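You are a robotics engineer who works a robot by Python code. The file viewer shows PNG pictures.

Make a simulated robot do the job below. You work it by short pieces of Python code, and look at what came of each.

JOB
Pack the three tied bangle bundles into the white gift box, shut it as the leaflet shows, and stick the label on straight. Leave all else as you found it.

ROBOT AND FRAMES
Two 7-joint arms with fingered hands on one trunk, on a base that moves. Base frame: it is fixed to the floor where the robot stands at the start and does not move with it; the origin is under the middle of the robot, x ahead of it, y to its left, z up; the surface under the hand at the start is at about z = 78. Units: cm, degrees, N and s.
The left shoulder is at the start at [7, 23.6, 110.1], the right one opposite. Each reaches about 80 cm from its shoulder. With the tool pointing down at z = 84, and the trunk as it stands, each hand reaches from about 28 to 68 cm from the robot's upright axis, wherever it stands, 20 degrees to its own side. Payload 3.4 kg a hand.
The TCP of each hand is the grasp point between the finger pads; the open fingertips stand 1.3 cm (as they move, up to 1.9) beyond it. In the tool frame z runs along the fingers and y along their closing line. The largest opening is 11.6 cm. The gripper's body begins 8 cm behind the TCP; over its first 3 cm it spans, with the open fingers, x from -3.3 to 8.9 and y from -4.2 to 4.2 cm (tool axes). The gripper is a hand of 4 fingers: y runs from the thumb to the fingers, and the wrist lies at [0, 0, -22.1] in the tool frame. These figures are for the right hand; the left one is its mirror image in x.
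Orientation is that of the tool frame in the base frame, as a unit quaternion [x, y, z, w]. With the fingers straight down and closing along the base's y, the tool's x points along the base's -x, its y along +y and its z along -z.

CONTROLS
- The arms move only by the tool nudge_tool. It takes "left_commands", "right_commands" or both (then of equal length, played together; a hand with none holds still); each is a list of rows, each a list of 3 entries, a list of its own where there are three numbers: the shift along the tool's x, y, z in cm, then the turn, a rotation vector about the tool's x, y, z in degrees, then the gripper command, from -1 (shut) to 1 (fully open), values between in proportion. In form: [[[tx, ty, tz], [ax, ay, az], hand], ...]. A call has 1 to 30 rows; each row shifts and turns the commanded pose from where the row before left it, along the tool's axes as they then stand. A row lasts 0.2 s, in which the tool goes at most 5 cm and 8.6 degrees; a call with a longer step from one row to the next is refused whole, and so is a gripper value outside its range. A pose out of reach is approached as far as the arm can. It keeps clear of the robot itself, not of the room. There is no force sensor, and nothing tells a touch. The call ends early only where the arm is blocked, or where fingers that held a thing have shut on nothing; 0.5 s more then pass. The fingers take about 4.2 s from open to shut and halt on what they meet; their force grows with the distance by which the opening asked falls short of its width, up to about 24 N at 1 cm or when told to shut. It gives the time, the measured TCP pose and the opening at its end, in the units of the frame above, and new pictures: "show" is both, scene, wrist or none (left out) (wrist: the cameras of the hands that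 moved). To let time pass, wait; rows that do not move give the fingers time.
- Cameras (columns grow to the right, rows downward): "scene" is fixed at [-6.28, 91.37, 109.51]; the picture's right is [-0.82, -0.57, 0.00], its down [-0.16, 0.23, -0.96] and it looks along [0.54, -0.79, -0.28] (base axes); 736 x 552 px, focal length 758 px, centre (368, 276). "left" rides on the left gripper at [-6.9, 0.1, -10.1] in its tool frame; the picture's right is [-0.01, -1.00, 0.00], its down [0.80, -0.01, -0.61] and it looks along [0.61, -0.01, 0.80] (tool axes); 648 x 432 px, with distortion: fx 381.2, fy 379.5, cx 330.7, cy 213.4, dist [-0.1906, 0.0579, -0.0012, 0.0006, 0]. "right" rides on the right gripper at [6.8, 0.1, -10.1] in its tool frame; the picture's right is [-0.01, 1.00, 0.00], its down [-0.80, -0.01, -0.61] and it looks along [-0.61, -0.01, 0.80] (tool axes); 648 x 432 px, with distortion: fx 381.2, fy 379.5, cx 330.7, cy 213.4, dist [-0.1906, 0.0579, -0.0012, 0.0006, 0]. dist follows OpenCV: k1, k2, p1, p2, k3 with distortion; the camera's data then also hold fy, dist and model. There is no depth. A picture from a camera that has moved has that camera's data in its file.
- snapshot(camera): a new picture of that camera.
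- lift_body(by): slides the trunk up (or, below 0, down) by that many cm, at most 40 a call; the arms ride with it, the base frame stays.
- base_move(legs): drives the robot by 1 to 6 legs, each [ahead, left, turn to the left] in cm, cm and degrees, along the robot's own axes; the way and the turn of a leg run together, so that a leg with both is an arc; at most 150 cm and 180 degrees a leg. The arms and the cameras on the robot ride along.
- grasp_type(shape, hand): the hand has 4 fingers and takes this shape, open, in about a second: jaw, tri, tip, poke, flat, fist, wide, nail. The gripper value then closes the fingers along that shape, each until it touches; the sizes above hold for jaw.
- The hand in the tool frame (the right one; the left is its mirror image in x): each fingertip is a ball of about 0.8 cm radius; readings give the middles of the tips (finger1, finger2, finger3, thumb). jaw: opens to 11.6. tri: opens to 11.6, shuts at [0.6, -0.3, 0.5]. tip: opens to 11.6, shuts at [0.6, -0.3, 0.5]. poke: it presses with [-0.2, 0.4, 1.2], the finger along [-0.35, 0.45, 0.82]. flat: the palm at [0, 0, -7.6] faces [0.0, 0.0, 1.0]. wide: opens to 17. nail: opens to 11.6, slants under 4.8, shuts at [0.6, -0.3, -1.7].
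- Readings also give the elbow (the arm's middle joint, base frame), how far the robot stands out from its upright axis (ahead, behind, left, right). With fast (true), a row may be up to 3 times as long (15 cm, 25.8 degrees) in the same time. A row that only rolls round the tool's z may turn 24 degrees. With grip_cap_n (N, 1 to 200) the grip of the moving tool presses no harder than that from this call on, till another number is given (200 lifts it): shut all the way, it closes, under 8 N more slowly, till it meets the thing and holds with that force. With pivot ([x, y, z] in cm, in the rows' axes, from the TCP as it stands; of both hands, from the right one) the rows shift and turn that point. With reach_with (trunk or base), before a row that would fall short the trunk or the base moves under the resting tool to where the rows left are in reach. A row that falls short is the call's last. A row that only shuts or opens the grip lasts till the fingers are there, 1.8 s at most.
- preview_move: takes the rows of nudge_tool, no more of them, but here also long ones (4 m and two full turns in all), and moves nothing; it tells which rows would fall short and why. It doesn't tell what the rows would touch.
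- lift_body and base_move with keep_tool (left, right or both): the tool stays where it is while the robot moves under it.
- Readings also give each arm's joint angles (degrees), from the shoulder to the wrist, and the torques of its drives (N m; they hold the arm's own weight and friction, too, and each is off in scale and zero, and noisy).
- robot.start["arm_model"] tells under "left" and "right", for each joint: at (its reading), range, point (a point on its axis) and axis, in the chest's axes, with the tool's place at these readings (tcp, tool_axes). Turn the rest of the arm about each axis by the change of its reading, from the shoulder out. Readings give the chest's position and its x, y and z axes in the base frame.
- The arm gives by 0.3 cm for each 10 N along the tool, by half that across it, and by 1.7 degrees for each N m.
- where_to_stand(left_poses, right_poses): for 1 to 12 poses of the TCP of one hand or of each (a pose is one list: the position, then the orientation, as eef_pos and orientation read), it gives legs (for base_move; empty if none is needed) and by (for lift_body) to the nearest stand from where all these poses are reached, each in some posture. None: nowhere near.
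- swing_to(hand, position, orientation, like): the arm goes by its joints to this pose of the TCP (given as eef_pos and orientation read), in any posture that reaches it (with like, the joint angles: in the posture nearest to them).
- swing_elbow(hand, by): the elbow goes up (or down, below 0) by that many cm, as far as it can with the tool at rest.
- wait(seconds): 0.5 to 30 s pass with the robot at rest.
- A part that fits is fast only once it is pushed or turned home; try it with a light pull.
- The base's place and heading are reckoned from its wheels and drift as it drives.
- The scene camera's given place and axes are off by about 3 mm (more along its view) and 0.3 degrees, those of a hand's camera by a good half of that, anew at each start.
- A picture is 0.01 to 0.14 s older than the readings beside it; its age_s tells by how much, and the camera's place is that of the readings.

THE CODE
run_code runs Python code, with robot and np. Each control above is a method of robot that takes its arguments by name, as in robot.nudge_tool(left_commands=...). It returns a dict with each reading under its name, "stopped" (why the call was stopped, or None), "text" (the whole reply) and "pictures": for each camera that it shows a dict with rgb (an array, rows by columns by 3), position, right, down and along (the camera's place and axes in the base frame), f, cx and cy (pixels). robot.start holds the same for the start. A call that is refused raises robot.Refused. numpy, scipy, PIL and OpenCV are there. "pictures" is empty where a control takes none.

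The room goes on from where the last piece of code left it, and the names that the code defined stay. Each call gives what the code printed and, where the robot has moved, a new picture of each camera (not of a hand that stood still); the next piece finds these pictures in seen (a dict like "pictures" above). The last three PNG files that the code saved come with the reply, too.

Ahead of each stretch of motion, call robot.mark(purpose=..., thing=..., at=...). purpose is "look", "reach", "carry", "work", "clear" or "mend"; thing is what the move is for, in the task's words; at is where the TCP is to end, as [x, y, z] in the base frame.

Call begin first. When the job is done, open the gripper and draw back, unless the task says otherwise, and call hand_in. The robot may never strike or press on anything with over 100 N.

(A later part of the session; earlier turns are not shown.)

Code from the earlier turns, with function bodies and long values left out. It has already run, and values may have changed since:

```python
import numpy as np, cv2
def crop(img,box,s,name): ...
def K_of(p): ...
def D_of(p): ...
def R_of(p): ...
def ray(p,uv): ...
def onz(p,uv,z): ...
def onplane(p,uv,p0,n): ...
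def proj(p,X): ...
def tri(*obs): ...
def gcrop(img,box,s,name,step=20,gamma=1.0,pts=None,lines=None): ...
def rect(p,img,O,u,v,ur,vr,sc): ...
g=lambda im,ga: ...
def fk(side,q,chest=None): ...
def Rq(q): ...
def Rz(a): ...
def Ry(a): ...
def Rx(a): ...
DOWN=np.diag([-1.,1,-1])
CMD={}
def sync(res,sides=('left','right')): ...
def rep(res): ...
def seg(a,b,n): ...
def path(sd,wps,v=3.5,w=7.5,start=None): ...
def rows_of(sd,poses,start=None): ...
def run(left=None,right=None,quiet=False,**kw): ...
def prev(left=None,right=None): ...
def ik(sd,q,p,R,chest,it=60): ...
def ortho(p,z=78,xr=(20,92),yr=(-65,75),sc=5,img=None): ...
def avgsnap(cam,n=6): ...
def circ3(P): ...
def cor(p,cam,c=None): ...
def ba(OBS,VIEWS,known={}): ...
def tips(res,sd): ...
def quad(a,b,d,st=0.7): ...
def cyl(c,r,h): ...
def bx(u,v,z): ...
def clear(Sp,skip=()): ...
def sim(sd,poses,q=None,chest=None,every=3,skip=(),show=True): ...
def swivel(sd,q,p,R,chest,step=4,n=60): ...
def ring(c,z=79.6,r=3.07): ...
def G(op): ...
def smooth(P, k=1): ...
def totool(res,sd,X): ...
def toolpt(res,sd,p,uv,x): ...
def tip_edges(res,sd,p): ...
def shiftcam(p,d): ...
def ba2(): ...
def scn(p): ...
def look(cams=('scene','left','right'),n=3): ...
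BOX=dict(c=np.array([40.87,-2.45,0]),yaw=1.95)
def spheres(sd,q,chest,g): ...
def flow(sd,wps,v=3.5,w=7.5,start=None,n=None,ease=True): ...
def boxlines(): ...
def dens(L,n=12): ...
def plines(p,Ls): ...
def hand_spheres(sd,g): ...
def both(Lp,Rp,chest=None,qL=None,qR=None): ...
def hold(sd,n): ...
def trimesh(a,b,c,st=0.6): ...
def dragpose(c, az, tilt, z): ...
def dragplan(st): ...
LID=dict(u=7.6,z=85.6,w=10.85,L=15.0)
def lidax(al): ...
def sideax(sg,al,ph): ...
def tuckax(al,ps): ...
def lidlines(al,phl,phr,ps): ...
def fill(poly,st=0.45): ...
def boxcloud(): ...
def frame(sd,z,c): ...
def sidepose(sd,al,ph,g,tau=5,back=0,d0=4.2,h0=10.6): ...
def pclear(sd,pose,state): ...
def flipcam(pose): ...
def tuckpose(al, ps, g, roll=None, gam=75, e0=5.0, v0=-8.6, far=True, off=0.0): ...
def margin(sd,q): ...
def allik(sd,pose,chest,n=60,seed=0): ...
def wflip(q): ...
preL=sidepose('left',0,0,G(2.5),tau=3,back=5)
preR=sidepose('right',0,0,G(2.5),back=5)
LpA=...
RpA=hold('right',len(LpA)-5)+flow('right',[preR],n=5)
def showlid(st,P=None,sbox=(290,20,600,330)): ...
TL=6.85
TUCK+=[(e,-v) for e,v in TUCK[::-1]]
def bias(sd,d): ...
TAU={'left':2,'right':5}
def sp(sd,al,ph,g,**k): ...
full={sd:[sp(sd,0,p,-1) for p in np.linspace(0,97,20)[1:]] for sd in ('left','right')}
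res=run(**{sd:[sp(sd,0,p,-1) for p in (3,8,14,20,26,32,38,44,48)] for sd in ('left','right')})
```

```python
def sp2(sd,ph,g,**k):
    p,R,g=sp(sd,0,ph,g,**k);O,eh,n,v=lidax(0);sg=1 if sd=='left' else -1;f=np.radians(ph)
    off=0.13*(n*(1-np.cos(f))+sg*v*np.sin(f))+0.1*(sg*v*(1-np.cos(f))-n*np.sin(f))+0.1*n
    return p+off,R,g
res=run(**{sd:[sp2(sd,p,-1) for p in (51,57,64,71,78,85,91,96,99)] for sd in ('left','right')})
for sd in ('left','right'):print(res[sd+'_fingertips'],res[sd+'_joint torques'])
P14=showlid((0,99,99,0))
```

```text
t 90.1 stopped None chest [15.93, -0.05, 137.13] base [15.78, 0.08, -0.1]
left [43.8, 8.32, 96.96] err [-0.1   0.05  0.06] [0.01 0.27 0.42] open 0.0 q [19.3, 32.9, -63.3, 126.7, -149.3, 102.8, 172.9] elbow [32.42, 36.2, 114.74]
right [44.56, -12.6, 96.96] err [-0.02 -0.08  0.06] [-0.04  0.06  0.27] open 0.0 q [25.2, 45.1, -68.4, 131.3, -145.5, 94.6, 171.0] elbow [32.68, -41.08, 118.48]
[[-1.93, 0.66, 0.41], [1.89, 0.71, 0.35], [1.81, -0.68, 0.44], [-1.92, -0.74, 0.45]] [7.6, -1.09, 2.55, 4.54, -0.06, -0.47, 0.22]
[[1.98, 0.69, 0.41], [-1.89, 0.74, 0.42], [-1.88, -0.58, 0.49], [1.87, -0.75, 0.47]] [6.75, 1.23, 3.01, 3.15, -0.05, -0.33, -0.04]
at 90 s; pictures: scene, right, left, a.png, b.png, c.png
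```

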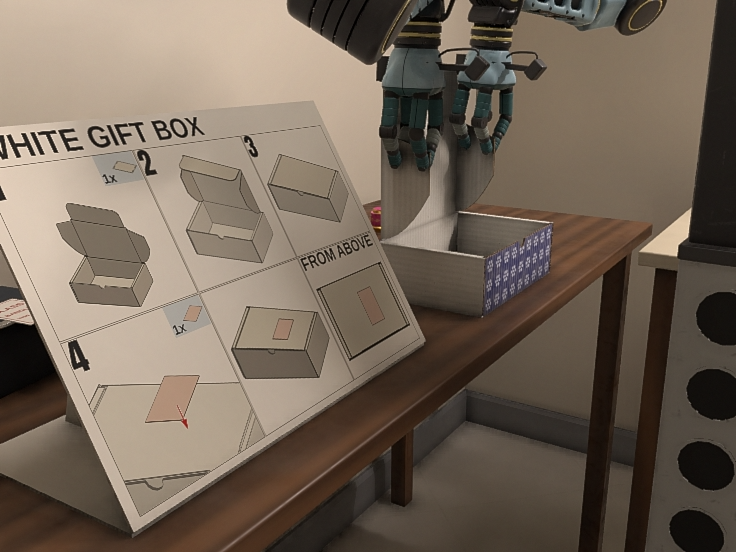

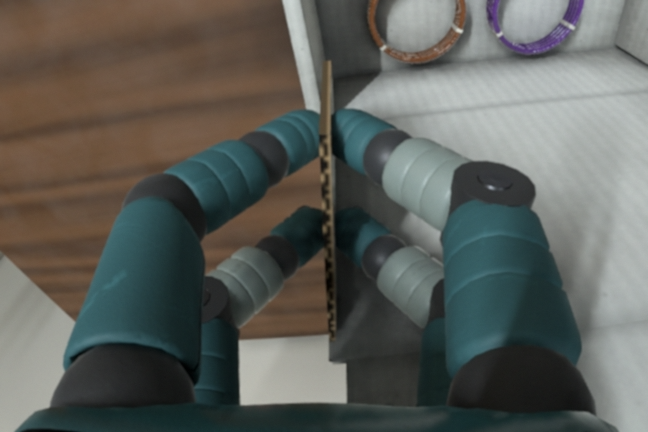

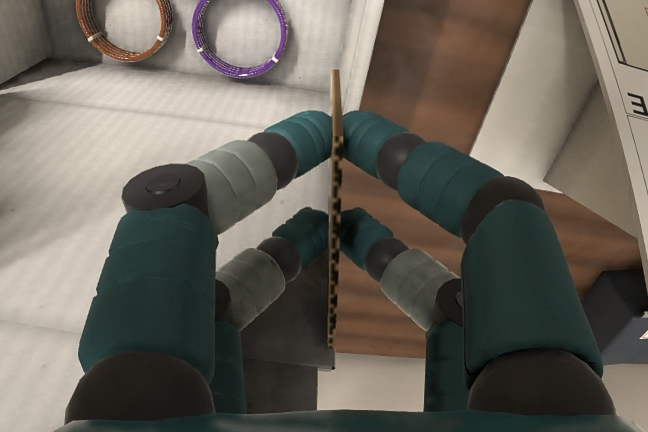

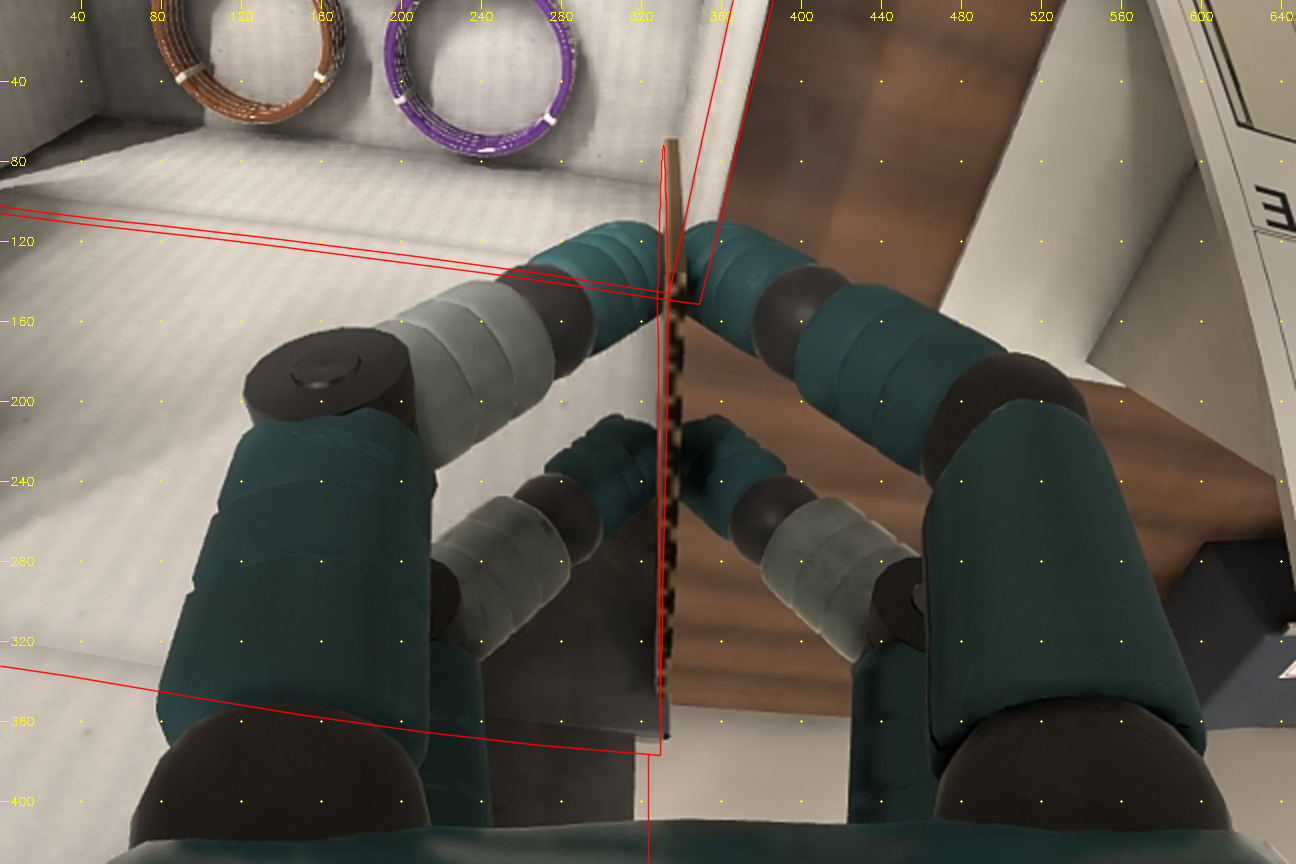

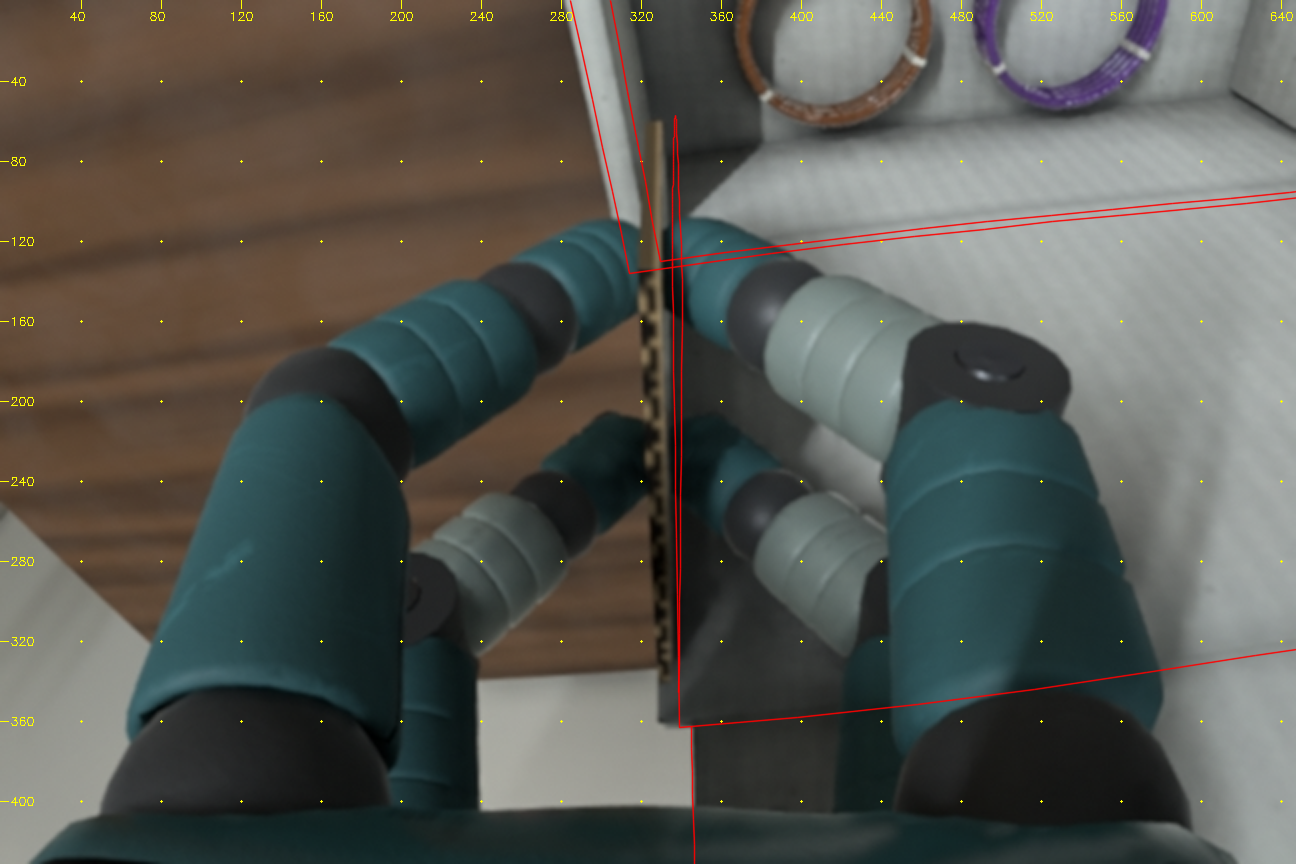

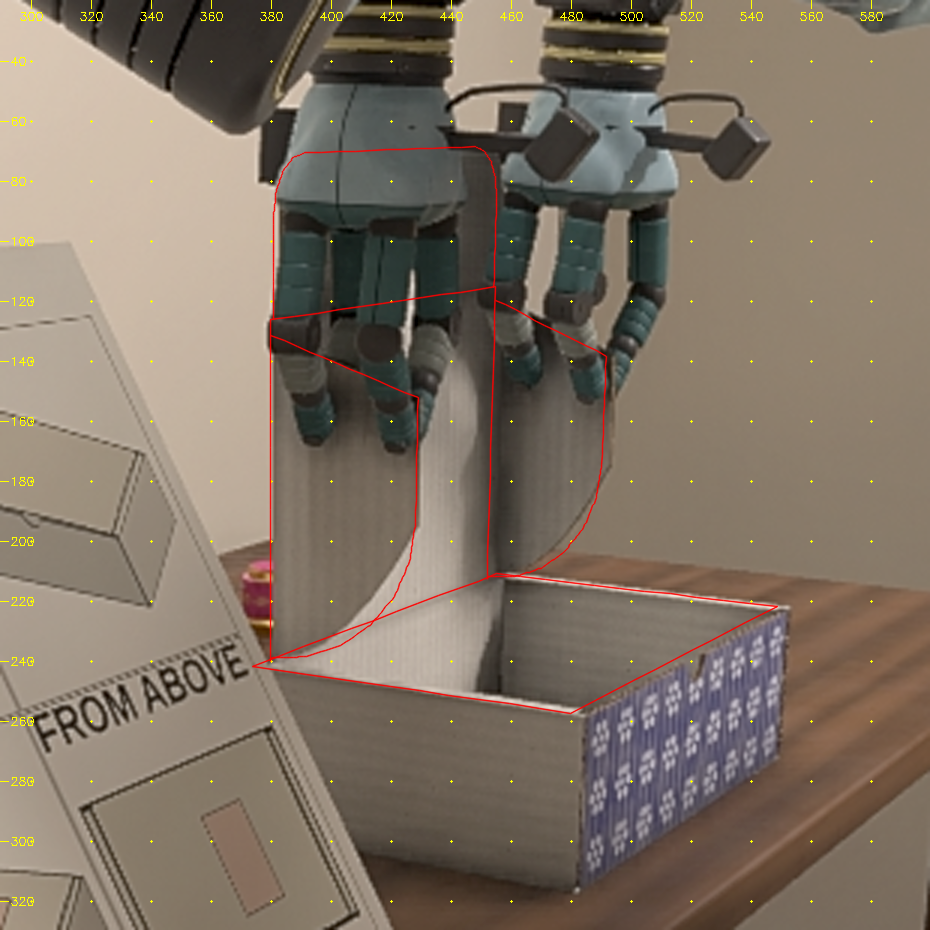

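```python
sc=P14['scene']
print('FLT',onz(sc,(484.5,257.5),85.65),'FRT',onz(sc,(552.5,222),85.65),'FLB',onz(sc,(481.7,316.7),78))
BOX['c']=np.array([40.45,-2.28,0]);LID['w']=10.98;LID['u']=7.6
C,eh,d=sideax(1,0,99);nn=np.cross(eh,d)
for uv in [(429,152),(429,194),(420,210),(411,222),(400,232.5),(388,237.5)]:
    X=onplane(sc,uv,C,nn)-C;print(round(X@d,2),round(X@eh,2))
res=run(**{sd:path(sd,[(None,None,G(6))]) for sd in ('left','right')})
for sd in ('left','right'):print(res[sd+'_fingertips'],res[sd+'_joint torques'])
P15=showlid((0,80,80,0))
```

```text
FLT [32.33  9.45 85.65] FRT [ 33.09 -14.7   85.65] FLB [32.38  9.42 78.  ]
6.4 12.04
6.52 6.72
5.34 4.56
4.13 2.87
2.61 1.34
0.91 0.51
t 91.7 stopped None chest [15.92, -0.06, 137.13] base [15.78, 0.08, -0.1]
left [43.87, 8.17, 96.73] err [-0.03 -0.1  -0.17] [-0.11  0.26  0.41] open 6.06 q [19.3, 32.7, -63.3, 126.5, -149.4, 102.8, 172.8] elbow [32.38, 36.23, 114.05]
right [44.56, -12.58, 96.93] err [-0.02 -0.06  0.03] [-0.15  0.18  0.15] open 6.01 q [25.2, 45.1, -68.4, 131.3, -145.6, 94.6, 171.1] elbow [32.68, -41.08, 118.48]
[[-1.94, 3.85, 0.47], [1.86, 3.75, 0.49], [1.87, -3.72, 0.49], [-2.0, -3.88, 0.52]] [7.34, 0.63, 2.61, 4.57, -0.25, -0.03, 0.21]
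[[1.94, 3.79, 0.54], [-1.91, 3.71, 0.53], [-1.9, -3.81, 0.48], [1.83, -3.89, 0.53]] [6.41, 1.63, 2.82, 2.86, -0.05, 0.04, -0.09]
at 92 s; pictures: scene, right, left, a.png, b.png, c.png
```

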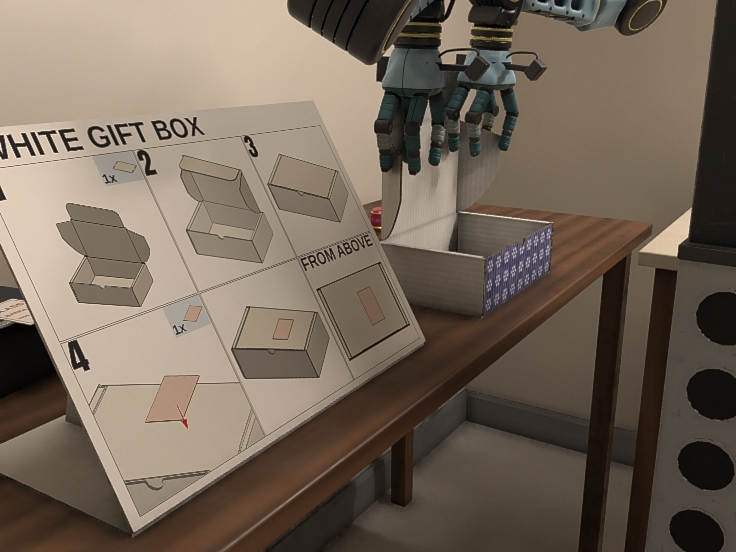

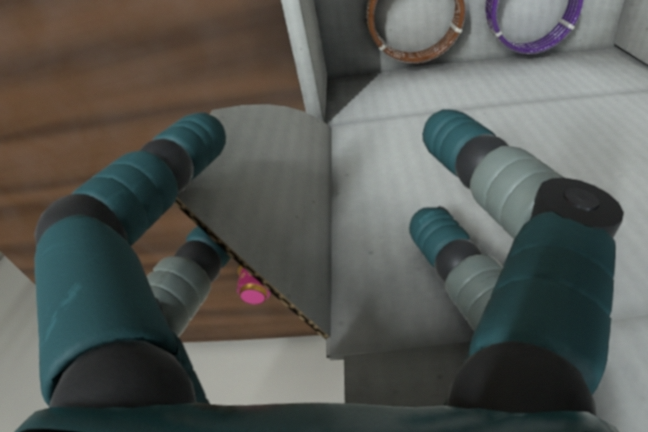

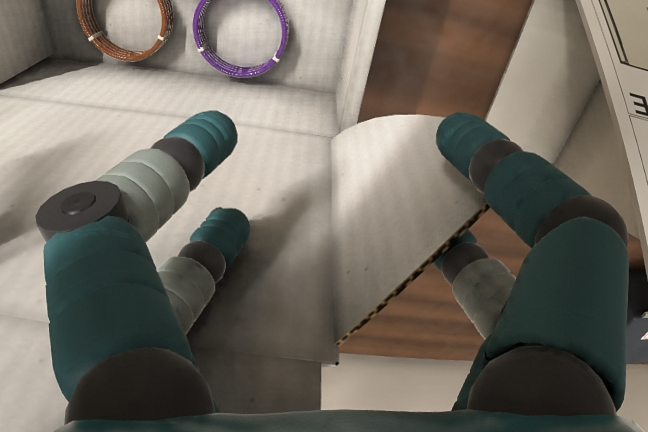

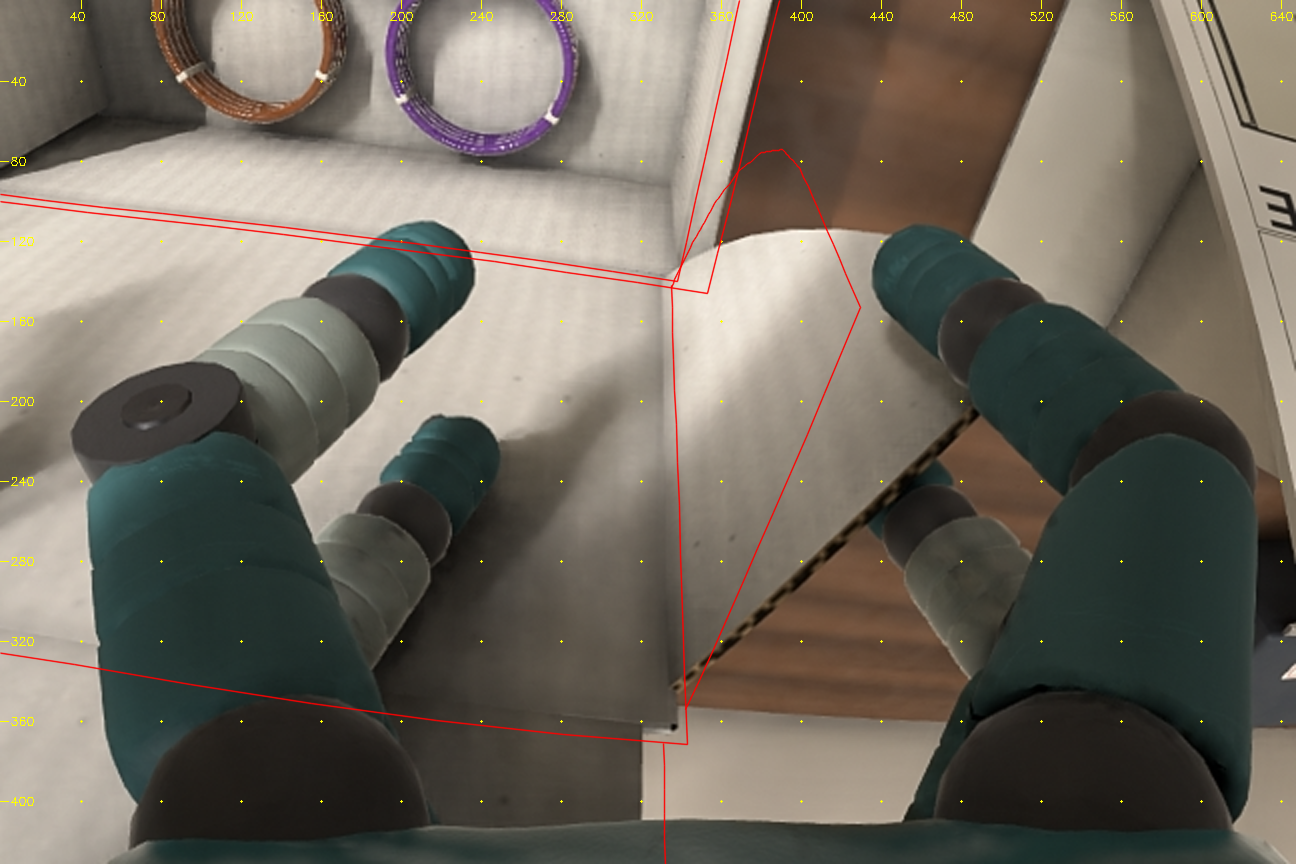

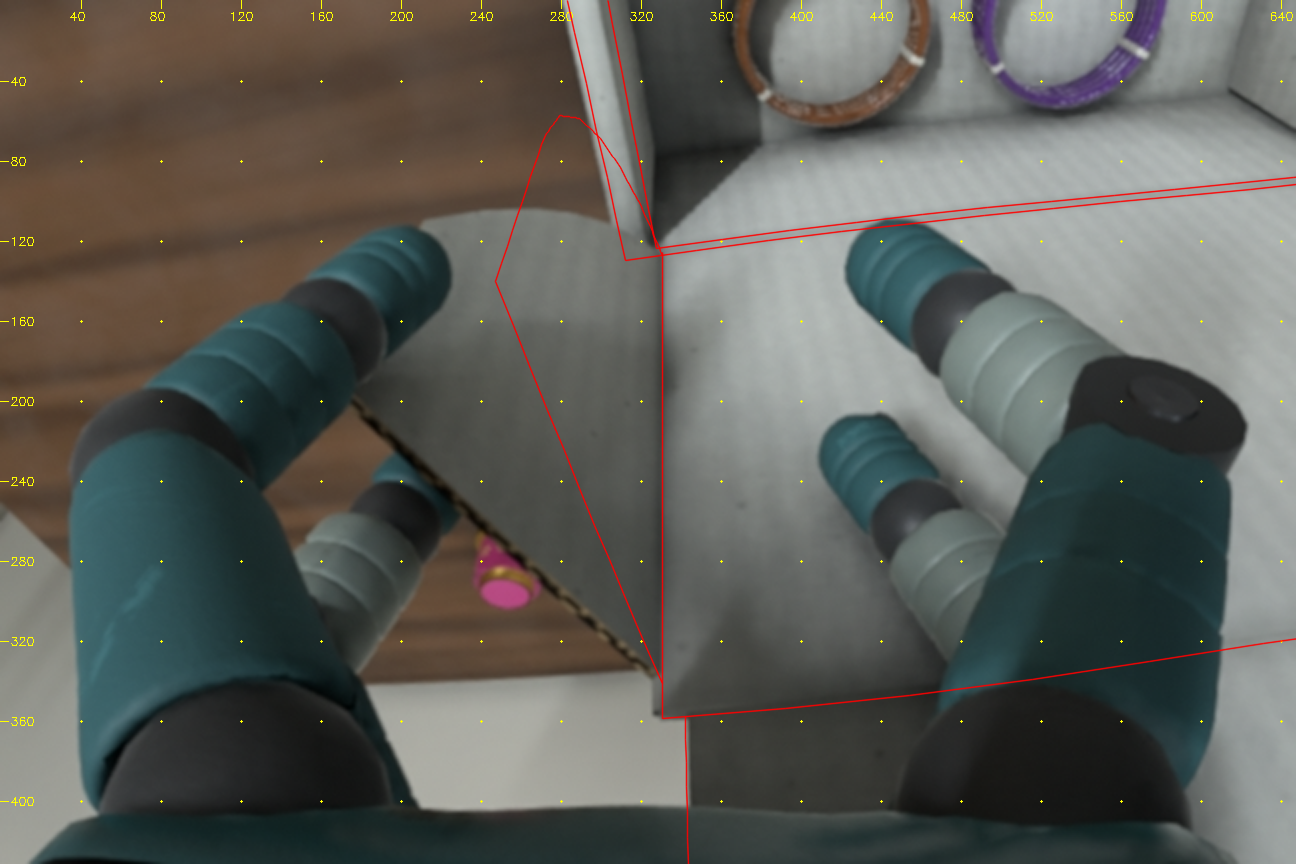

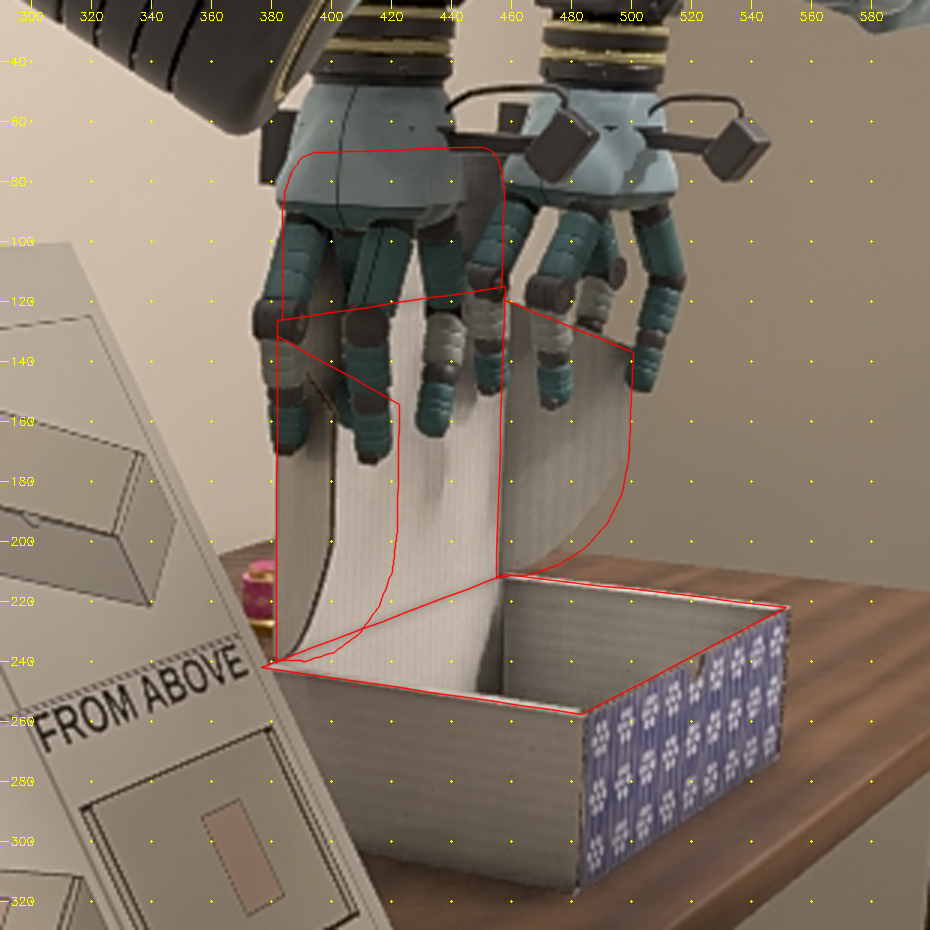

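```python
SIDE=[(0,0.2),(0.9,0.5),(2.6,1.34),(4.13,2.87),(5.34,4.56),(6.5,6.7),(6.5,12.0),(0,14.35)]
LID['w']=10.9
def cornerpts(sg,al,ph):
    C,eh,d=sideax(sg,al,ph);return np.array([C+a*d+b*eh for a,b in SIDE])
sc=P15['scene']
for ph in (48,50,52,54,56,58): print(ph,proj(sc,cornerpts(1,-0.5,ph)[[5,6]]).ravel(),proj(P15['left'],cornerpts(1,-0.5,ph)[[5,6,7]]).ravel(),proj(P15['right'],cornerpts(-1,-0.5,ph)[[5,6,7]]).ravel())
for sd,sg in (('left',1),('right',-1)):
    O,eh,n,v=lidax(0);C=O+sg*LID['w']*v
    for T in tips(res,sd):
        a,b=(T-C)@(sg*v),(T-C)@n;print(sd,round(a,2),round(b,2),'touch angle',round(np.degrees(np.arctan2(b,a)+np.arcsin(0.85/np.hypot(a,b))),1))
gcrop(P15['right']['rgb'],(140,90,360,300),5,'a.png',gamma=0.7);gcrop(P15['left']['rgb'],(320,90,540,300),5,'b.png',gamma=0.7);gcrop(sc['rgb'],(360,110,460,250),8,'c.png',step=10,gamma=0.7)
```

```text
48 [396.73 198.99 396.77 155.71] [457.3  138.43 500.66 220.   339.37 355.92] [211.17 122.5  171.69 207.22 333.48 342.69]
50 [398.48 198.88 398.55 155.62] [454.86 134.69 498.04 215.81 339.37 355.92] [213.76 118.73 174.53 203.04 333.48 342.69]
52 [400.2  198.76 400.3  155.53] [452.22 131.01 495.13 211.66 339.37 355.92] [216.56 115.01 177.68 198.89 333.48 342.69]
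54 [401.9  198.63 402.02 155.44] [449.37 127.38 491.92 207.55 339.37 355.92] [219.58 111.35 181.14 194.78 333.48 342.69]
56 [403.57 198.49 403.72 155.33] [446.32 123.83 488.4  203.48 339.37 355.92] [222.8  107.76 184.91 190.71 333.48 342.69]
58 [405.2  198.34 405.38 155.22] [443.07 120.35 484.58 199.48 339.37 355.92] [226.23 104.25 189.   186.71 333.48 342.69]
left -4.69 5.1 touch angle 139.7
left -3.97 1.36 touch angle 172.7
left 3.41 2.58 touch angle 48.6
left 2.93 6.42 touch angle 72.4
right -4.5 5.13 touch angle 138.4
right -3.83 1.35 touch angle 172.7
right 3.6 2.52 touch angle 46.2
right 3.11 6.2 touch angle 70.4
at 92 s; pictures: a.png, b.png, c.png
```

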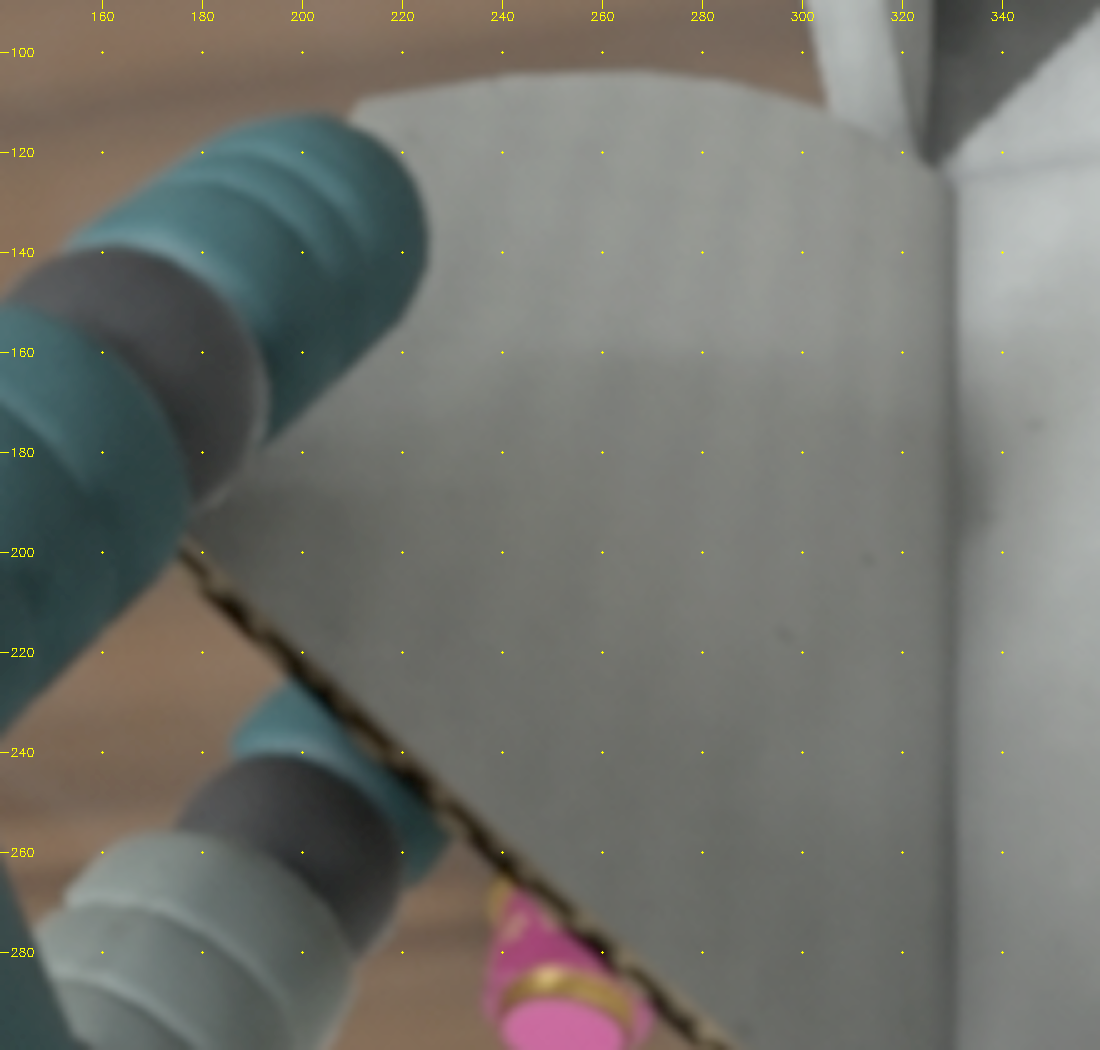

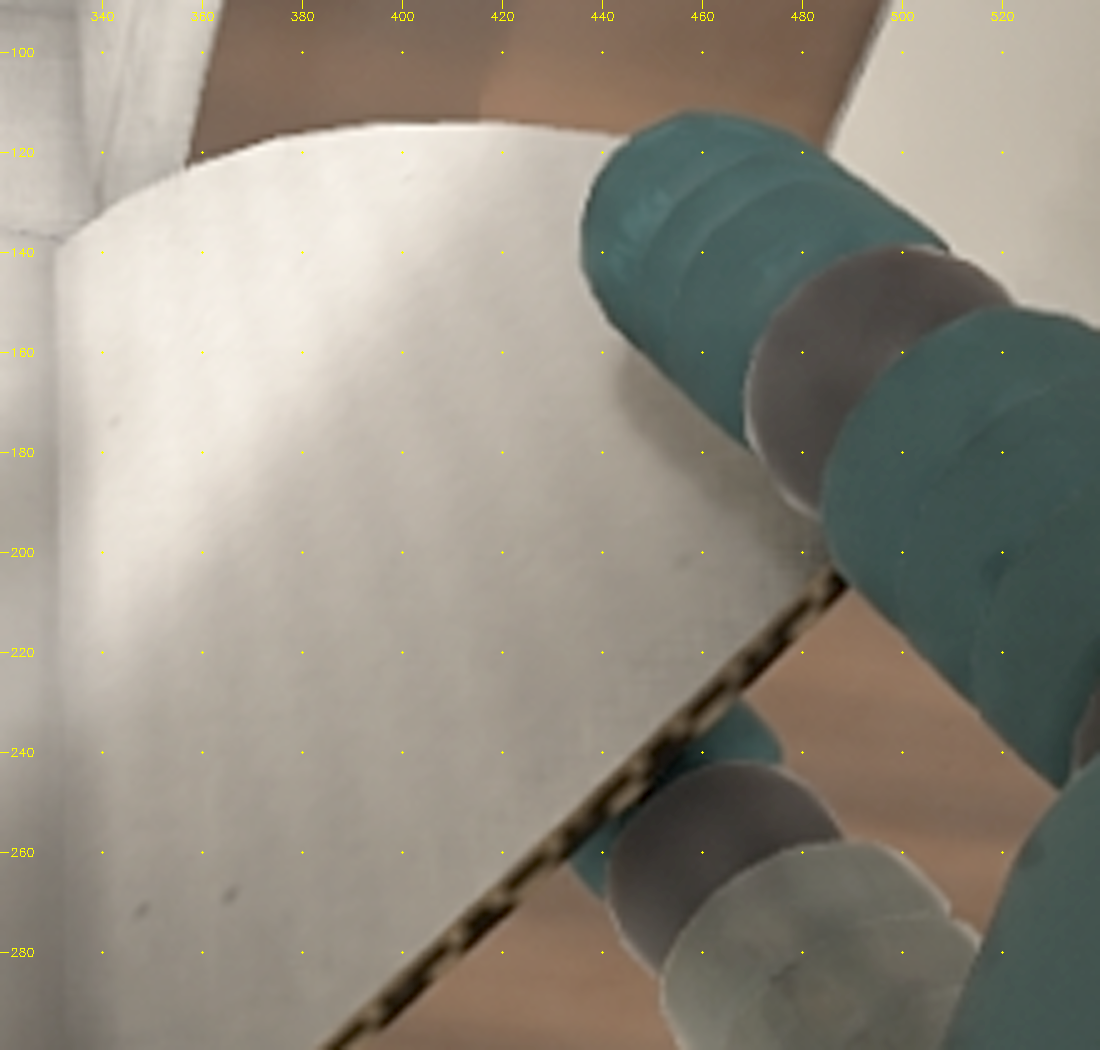

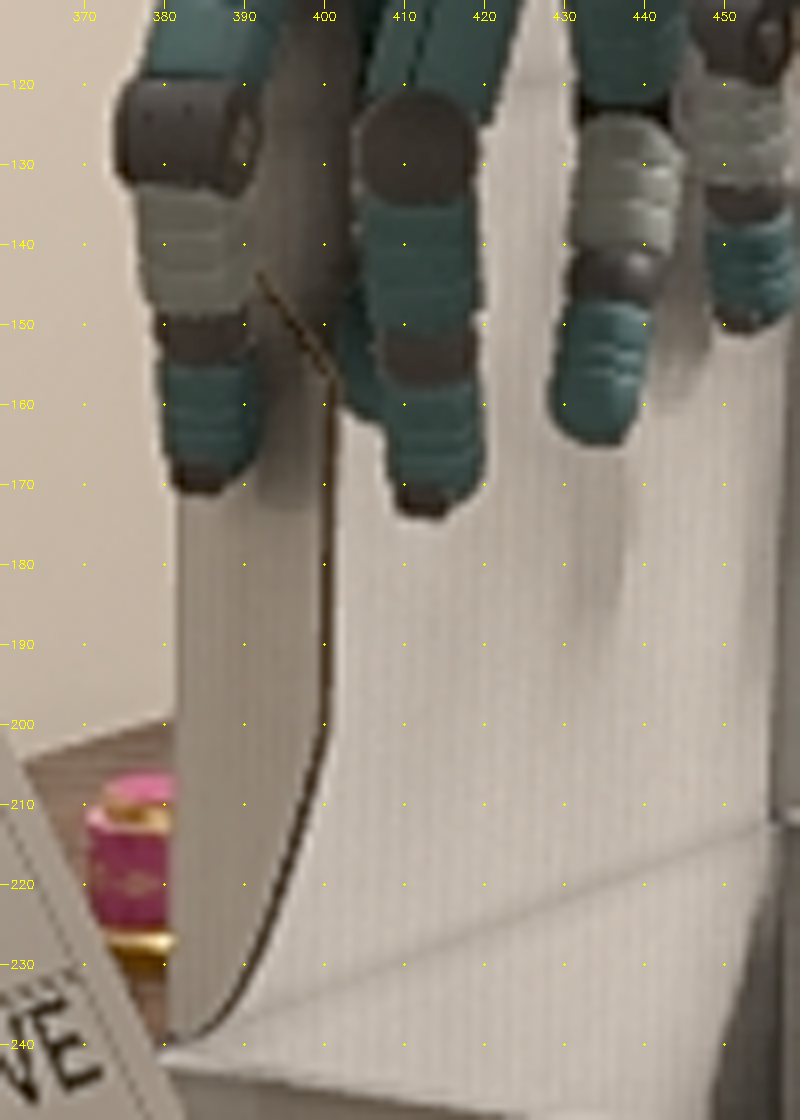

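```python
def pushpose(sd,ph,yaw,tau,op,d=None,h=10.9):
    sg=1 if sd=='left' else -1;R=sidepose(sd,0,yaw,0,tau=tau)[1];C,eh,dd=sideax(sg,0,ph);m=sideax(sg,0,ph+90)[2]
    d=4.3-0.7*np.radians(ph-53) if d is None else d
    T=C+d*dd-0.82*m+h*eh
    sy=np.sign(R[:,1]@(sg*lidax(0)[3]));loc=np.array([1.9 if sd=='left' else -1.9,sy*(0.8+op/2),0.5])
    return T-R@loc,R,G(op)
phs=[52,60,69,78,87,96,105,114,123,132,139,144]
PP={sd:[pushpose(sd,p,np.interp(p,[48,100],[99,91]),np.interp(p,[48,110],[TAU[sd],8]),np.interp(p,[48,110],[6,1.9])) for p in phs] for sd in ('left','right')}
for sd in PP:
    print(sd,CMD[sd][0],[p[0].round(1).tolist() for p in PP[sd][::3]])
    for i in (3,6,11): print(pclear(sd,PP[sd][i],(0,phs[i],phs[i],0)))
both(PP['left'],PP['right']);prev(**PP)
```

```text
left [43.9   8.27 96.9 ] [[43.4, 8.1, 96.9], [42.3, 7.4, 96.8], [42.1, 6.6, 96.7], [42.8, 5.3, 96.7]]
{'lid': (2.5, 28), 'L': (0.0, 16), 'R': (14.9, 28), 'tuck': (1.9, 35), 'box': (9.7, 0), 'leaf': 8.6, 'table': 17.4}
{'lid': (2.9, 24), 'L': (0.0, 16), 'R': (12.7, 12), 'tuck': (2.5, 35), 'box': (9.6, 0), 'leaf': 9.8, 'table': 17.2}
{'lid': (1.7, 24), 'L': (0.0, 16), 'R': (7.7, 28), 'tuck': (1.4, 35), 'box': (9.8, 0), 'leaf': 11.4, 'table': 17.2}
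right [ 44.58 -12.52  96.9 ] [[44.1, -12.5, 96.8], [42.9, -11.8, 96.8], [42.7, -11.0, 96.7], [43.4, -9.7, 96.7]]
{'lid': (2.5, 8), 'L': (15.0, 12), 'R': (0.0, 0), 'tuck': (2.2, 35), 'box': (9.6, 16), 'leaf': 27.6, 'table': 17.3}
{'lid': (2.9, 8), 'L': (12.7, 28), 'R': (0.0, 0), 'tuck': (2.5, 35), 'box': (9.5, 16), 'leaf': 27.2, 'table': 17.2}
{'lid': (1.7, 8), 'L': (7.7, 12), 'R': (0.0, 0), 'tuck': (1.4, 35), 'box': (9.8, 16), 'leaf': 25.4, 'table': 17.2}
hand-hand [7.3 7.1 6.8 6.6 6.5 6.4 6.2 5.6 4.6 3.8 3.2 2.8]
left every row is in reach
left fingertips at the last pose, as now bent (base frame): [[41.7, 0.9, 95.9], [45.5, 1.1, 96.5], [45.1, 8.7, 96.4], [41.3, 8.6, 95.9]]
right every row is in reach
right fingertips at the last pose, as now bent (base frame): [[42.0, -5.5, 95.9], [45.7, -5.5, 96.4], [45.9, -13.0, 96.5], [42.1, -13.2, 95.9]]
at 92 s; pictures: scene
```

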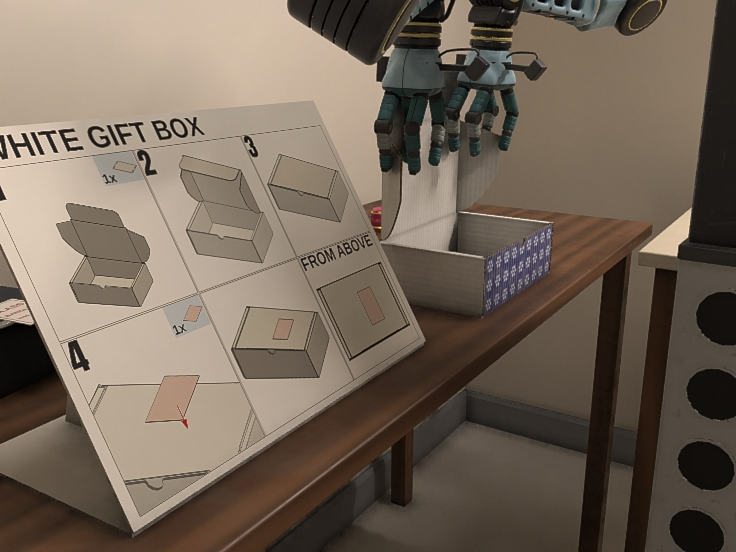

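```python
robot.mark(purpose='work',thing='side flaps of the gift box lid',at=list(PP['left'][-1][0]))
res=run(**PP)
for sd in ('left','right'):print(res[sd+'_fingertips'],res[sd+'_joint torques'])
P16=showlid((0,144,144,0))
```

```text
time_s: 94.1
left_eef_pos: [42.58, 5.52, 96.74]
left_orientation: [0.997, 0.027, 0.07, -0.003]
left_opening: 1.91
left_shape: jaw
left_fingertips: [[-1.88, 1.68, 0.53], [1.95, 1.93, 0.46], [1.86, -2.09, 0.56], [-1.85, -1.66, 0.5]]
left_joint angles: [20.5, 29.3, -71.5, 127.4, -158.9, 102.6, 170.6]
left_joint torques: [7.39, -1.48, 2.64, 4.51, -0.3, -0.46, 0.12]
left_elbow: [32.26, 34.58, 114.04]
right_eef_pos: [43.16, -9.86, 96.76]
right_orientation: [-0.008, 0.998, -0.003, 0.07]
right_opening: 1.84
right_shape: jaw
right_fingertips: [[1.86, 1.65, 0.55], [-1.91, 1.76, 0.51], [-1.88, -2.0, 0.5], [1.95, -1.66, 0.48]]
right_joint angles: [25.4, 40.9, -73.7, 132.2, -152.3, 96.0, 168.1]
right_joint torques: [6.54, 0.23, 2.44, 2.87, -0.15, -0.39, -0.13]
right_elbow: [33.18, -39.62, 117.02]
left joints allow a turn about the tool's z of: [360.0, 0.0]
right joints allow a turn about the tool's z of: [20.0, -360.0]
trunk travel left (down, up): [-87.8, 6.2]
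robot x, y, heading: [15.78, 0.08, -0.1]
stands out: [30.4, 26.3, 41.2, 46.2]
chest position: [15.9, -0.07, 137.14]
chest axes: [[1.0, -0.0013, -0.0014], [0.0013, 1.0, 0.0003], [0.0014, -0.0003, 1.0]]
stopped in row 10 (left hand): the held thing left the tool; the commanded pose is now the measured one
t 94.1 stopped stopped in row 10 (left hand): the held thing left the tool; the commanded pose is now the measured one chest [15.9, -0.07, 137.14] base [15.78, 0.08, -0.1]
left [42.58, 5.52, 96.74] err [-0.77  0.68  0.01] [ 0.13 -0.03  0.16] open 1.91 q [20.5, 29.3, -71.5, 127.4, -158.9, 102.6, 170.6] elbow [32.26, 34.58, 114.04]
right [43.16, -9.86, 96.76] err [-0.67 -0.67  0.03] [-0.41 -0.03 -0.06] open 1.84 q [25.4, 40.9, -73.7, 132.2, -152.3, 96.0, 168.1] elbow [33.18, -39.62, 117.02]
[[-1.88, 1.68, 0.53], [1.95, 1.93, 0.46], [1.86, -2.09, 0.56], [-1.85, -1.66, 0.5]] [7.39, -1.48, 2.64, 4.51, -0.3, -0.46, 0.12]
[[1.86, 1.65, 0.55], [-1.91, 1.76, 0.51], [-1.88, -2.0, 0.5], [1.95, -1.66, 0.48]] [6.54, 0.23, 2.44, 2.87, -0.15, -0.39, -0.13]
at 94 s; pictures: scene, right, left, a.png, b.png, c.png
```

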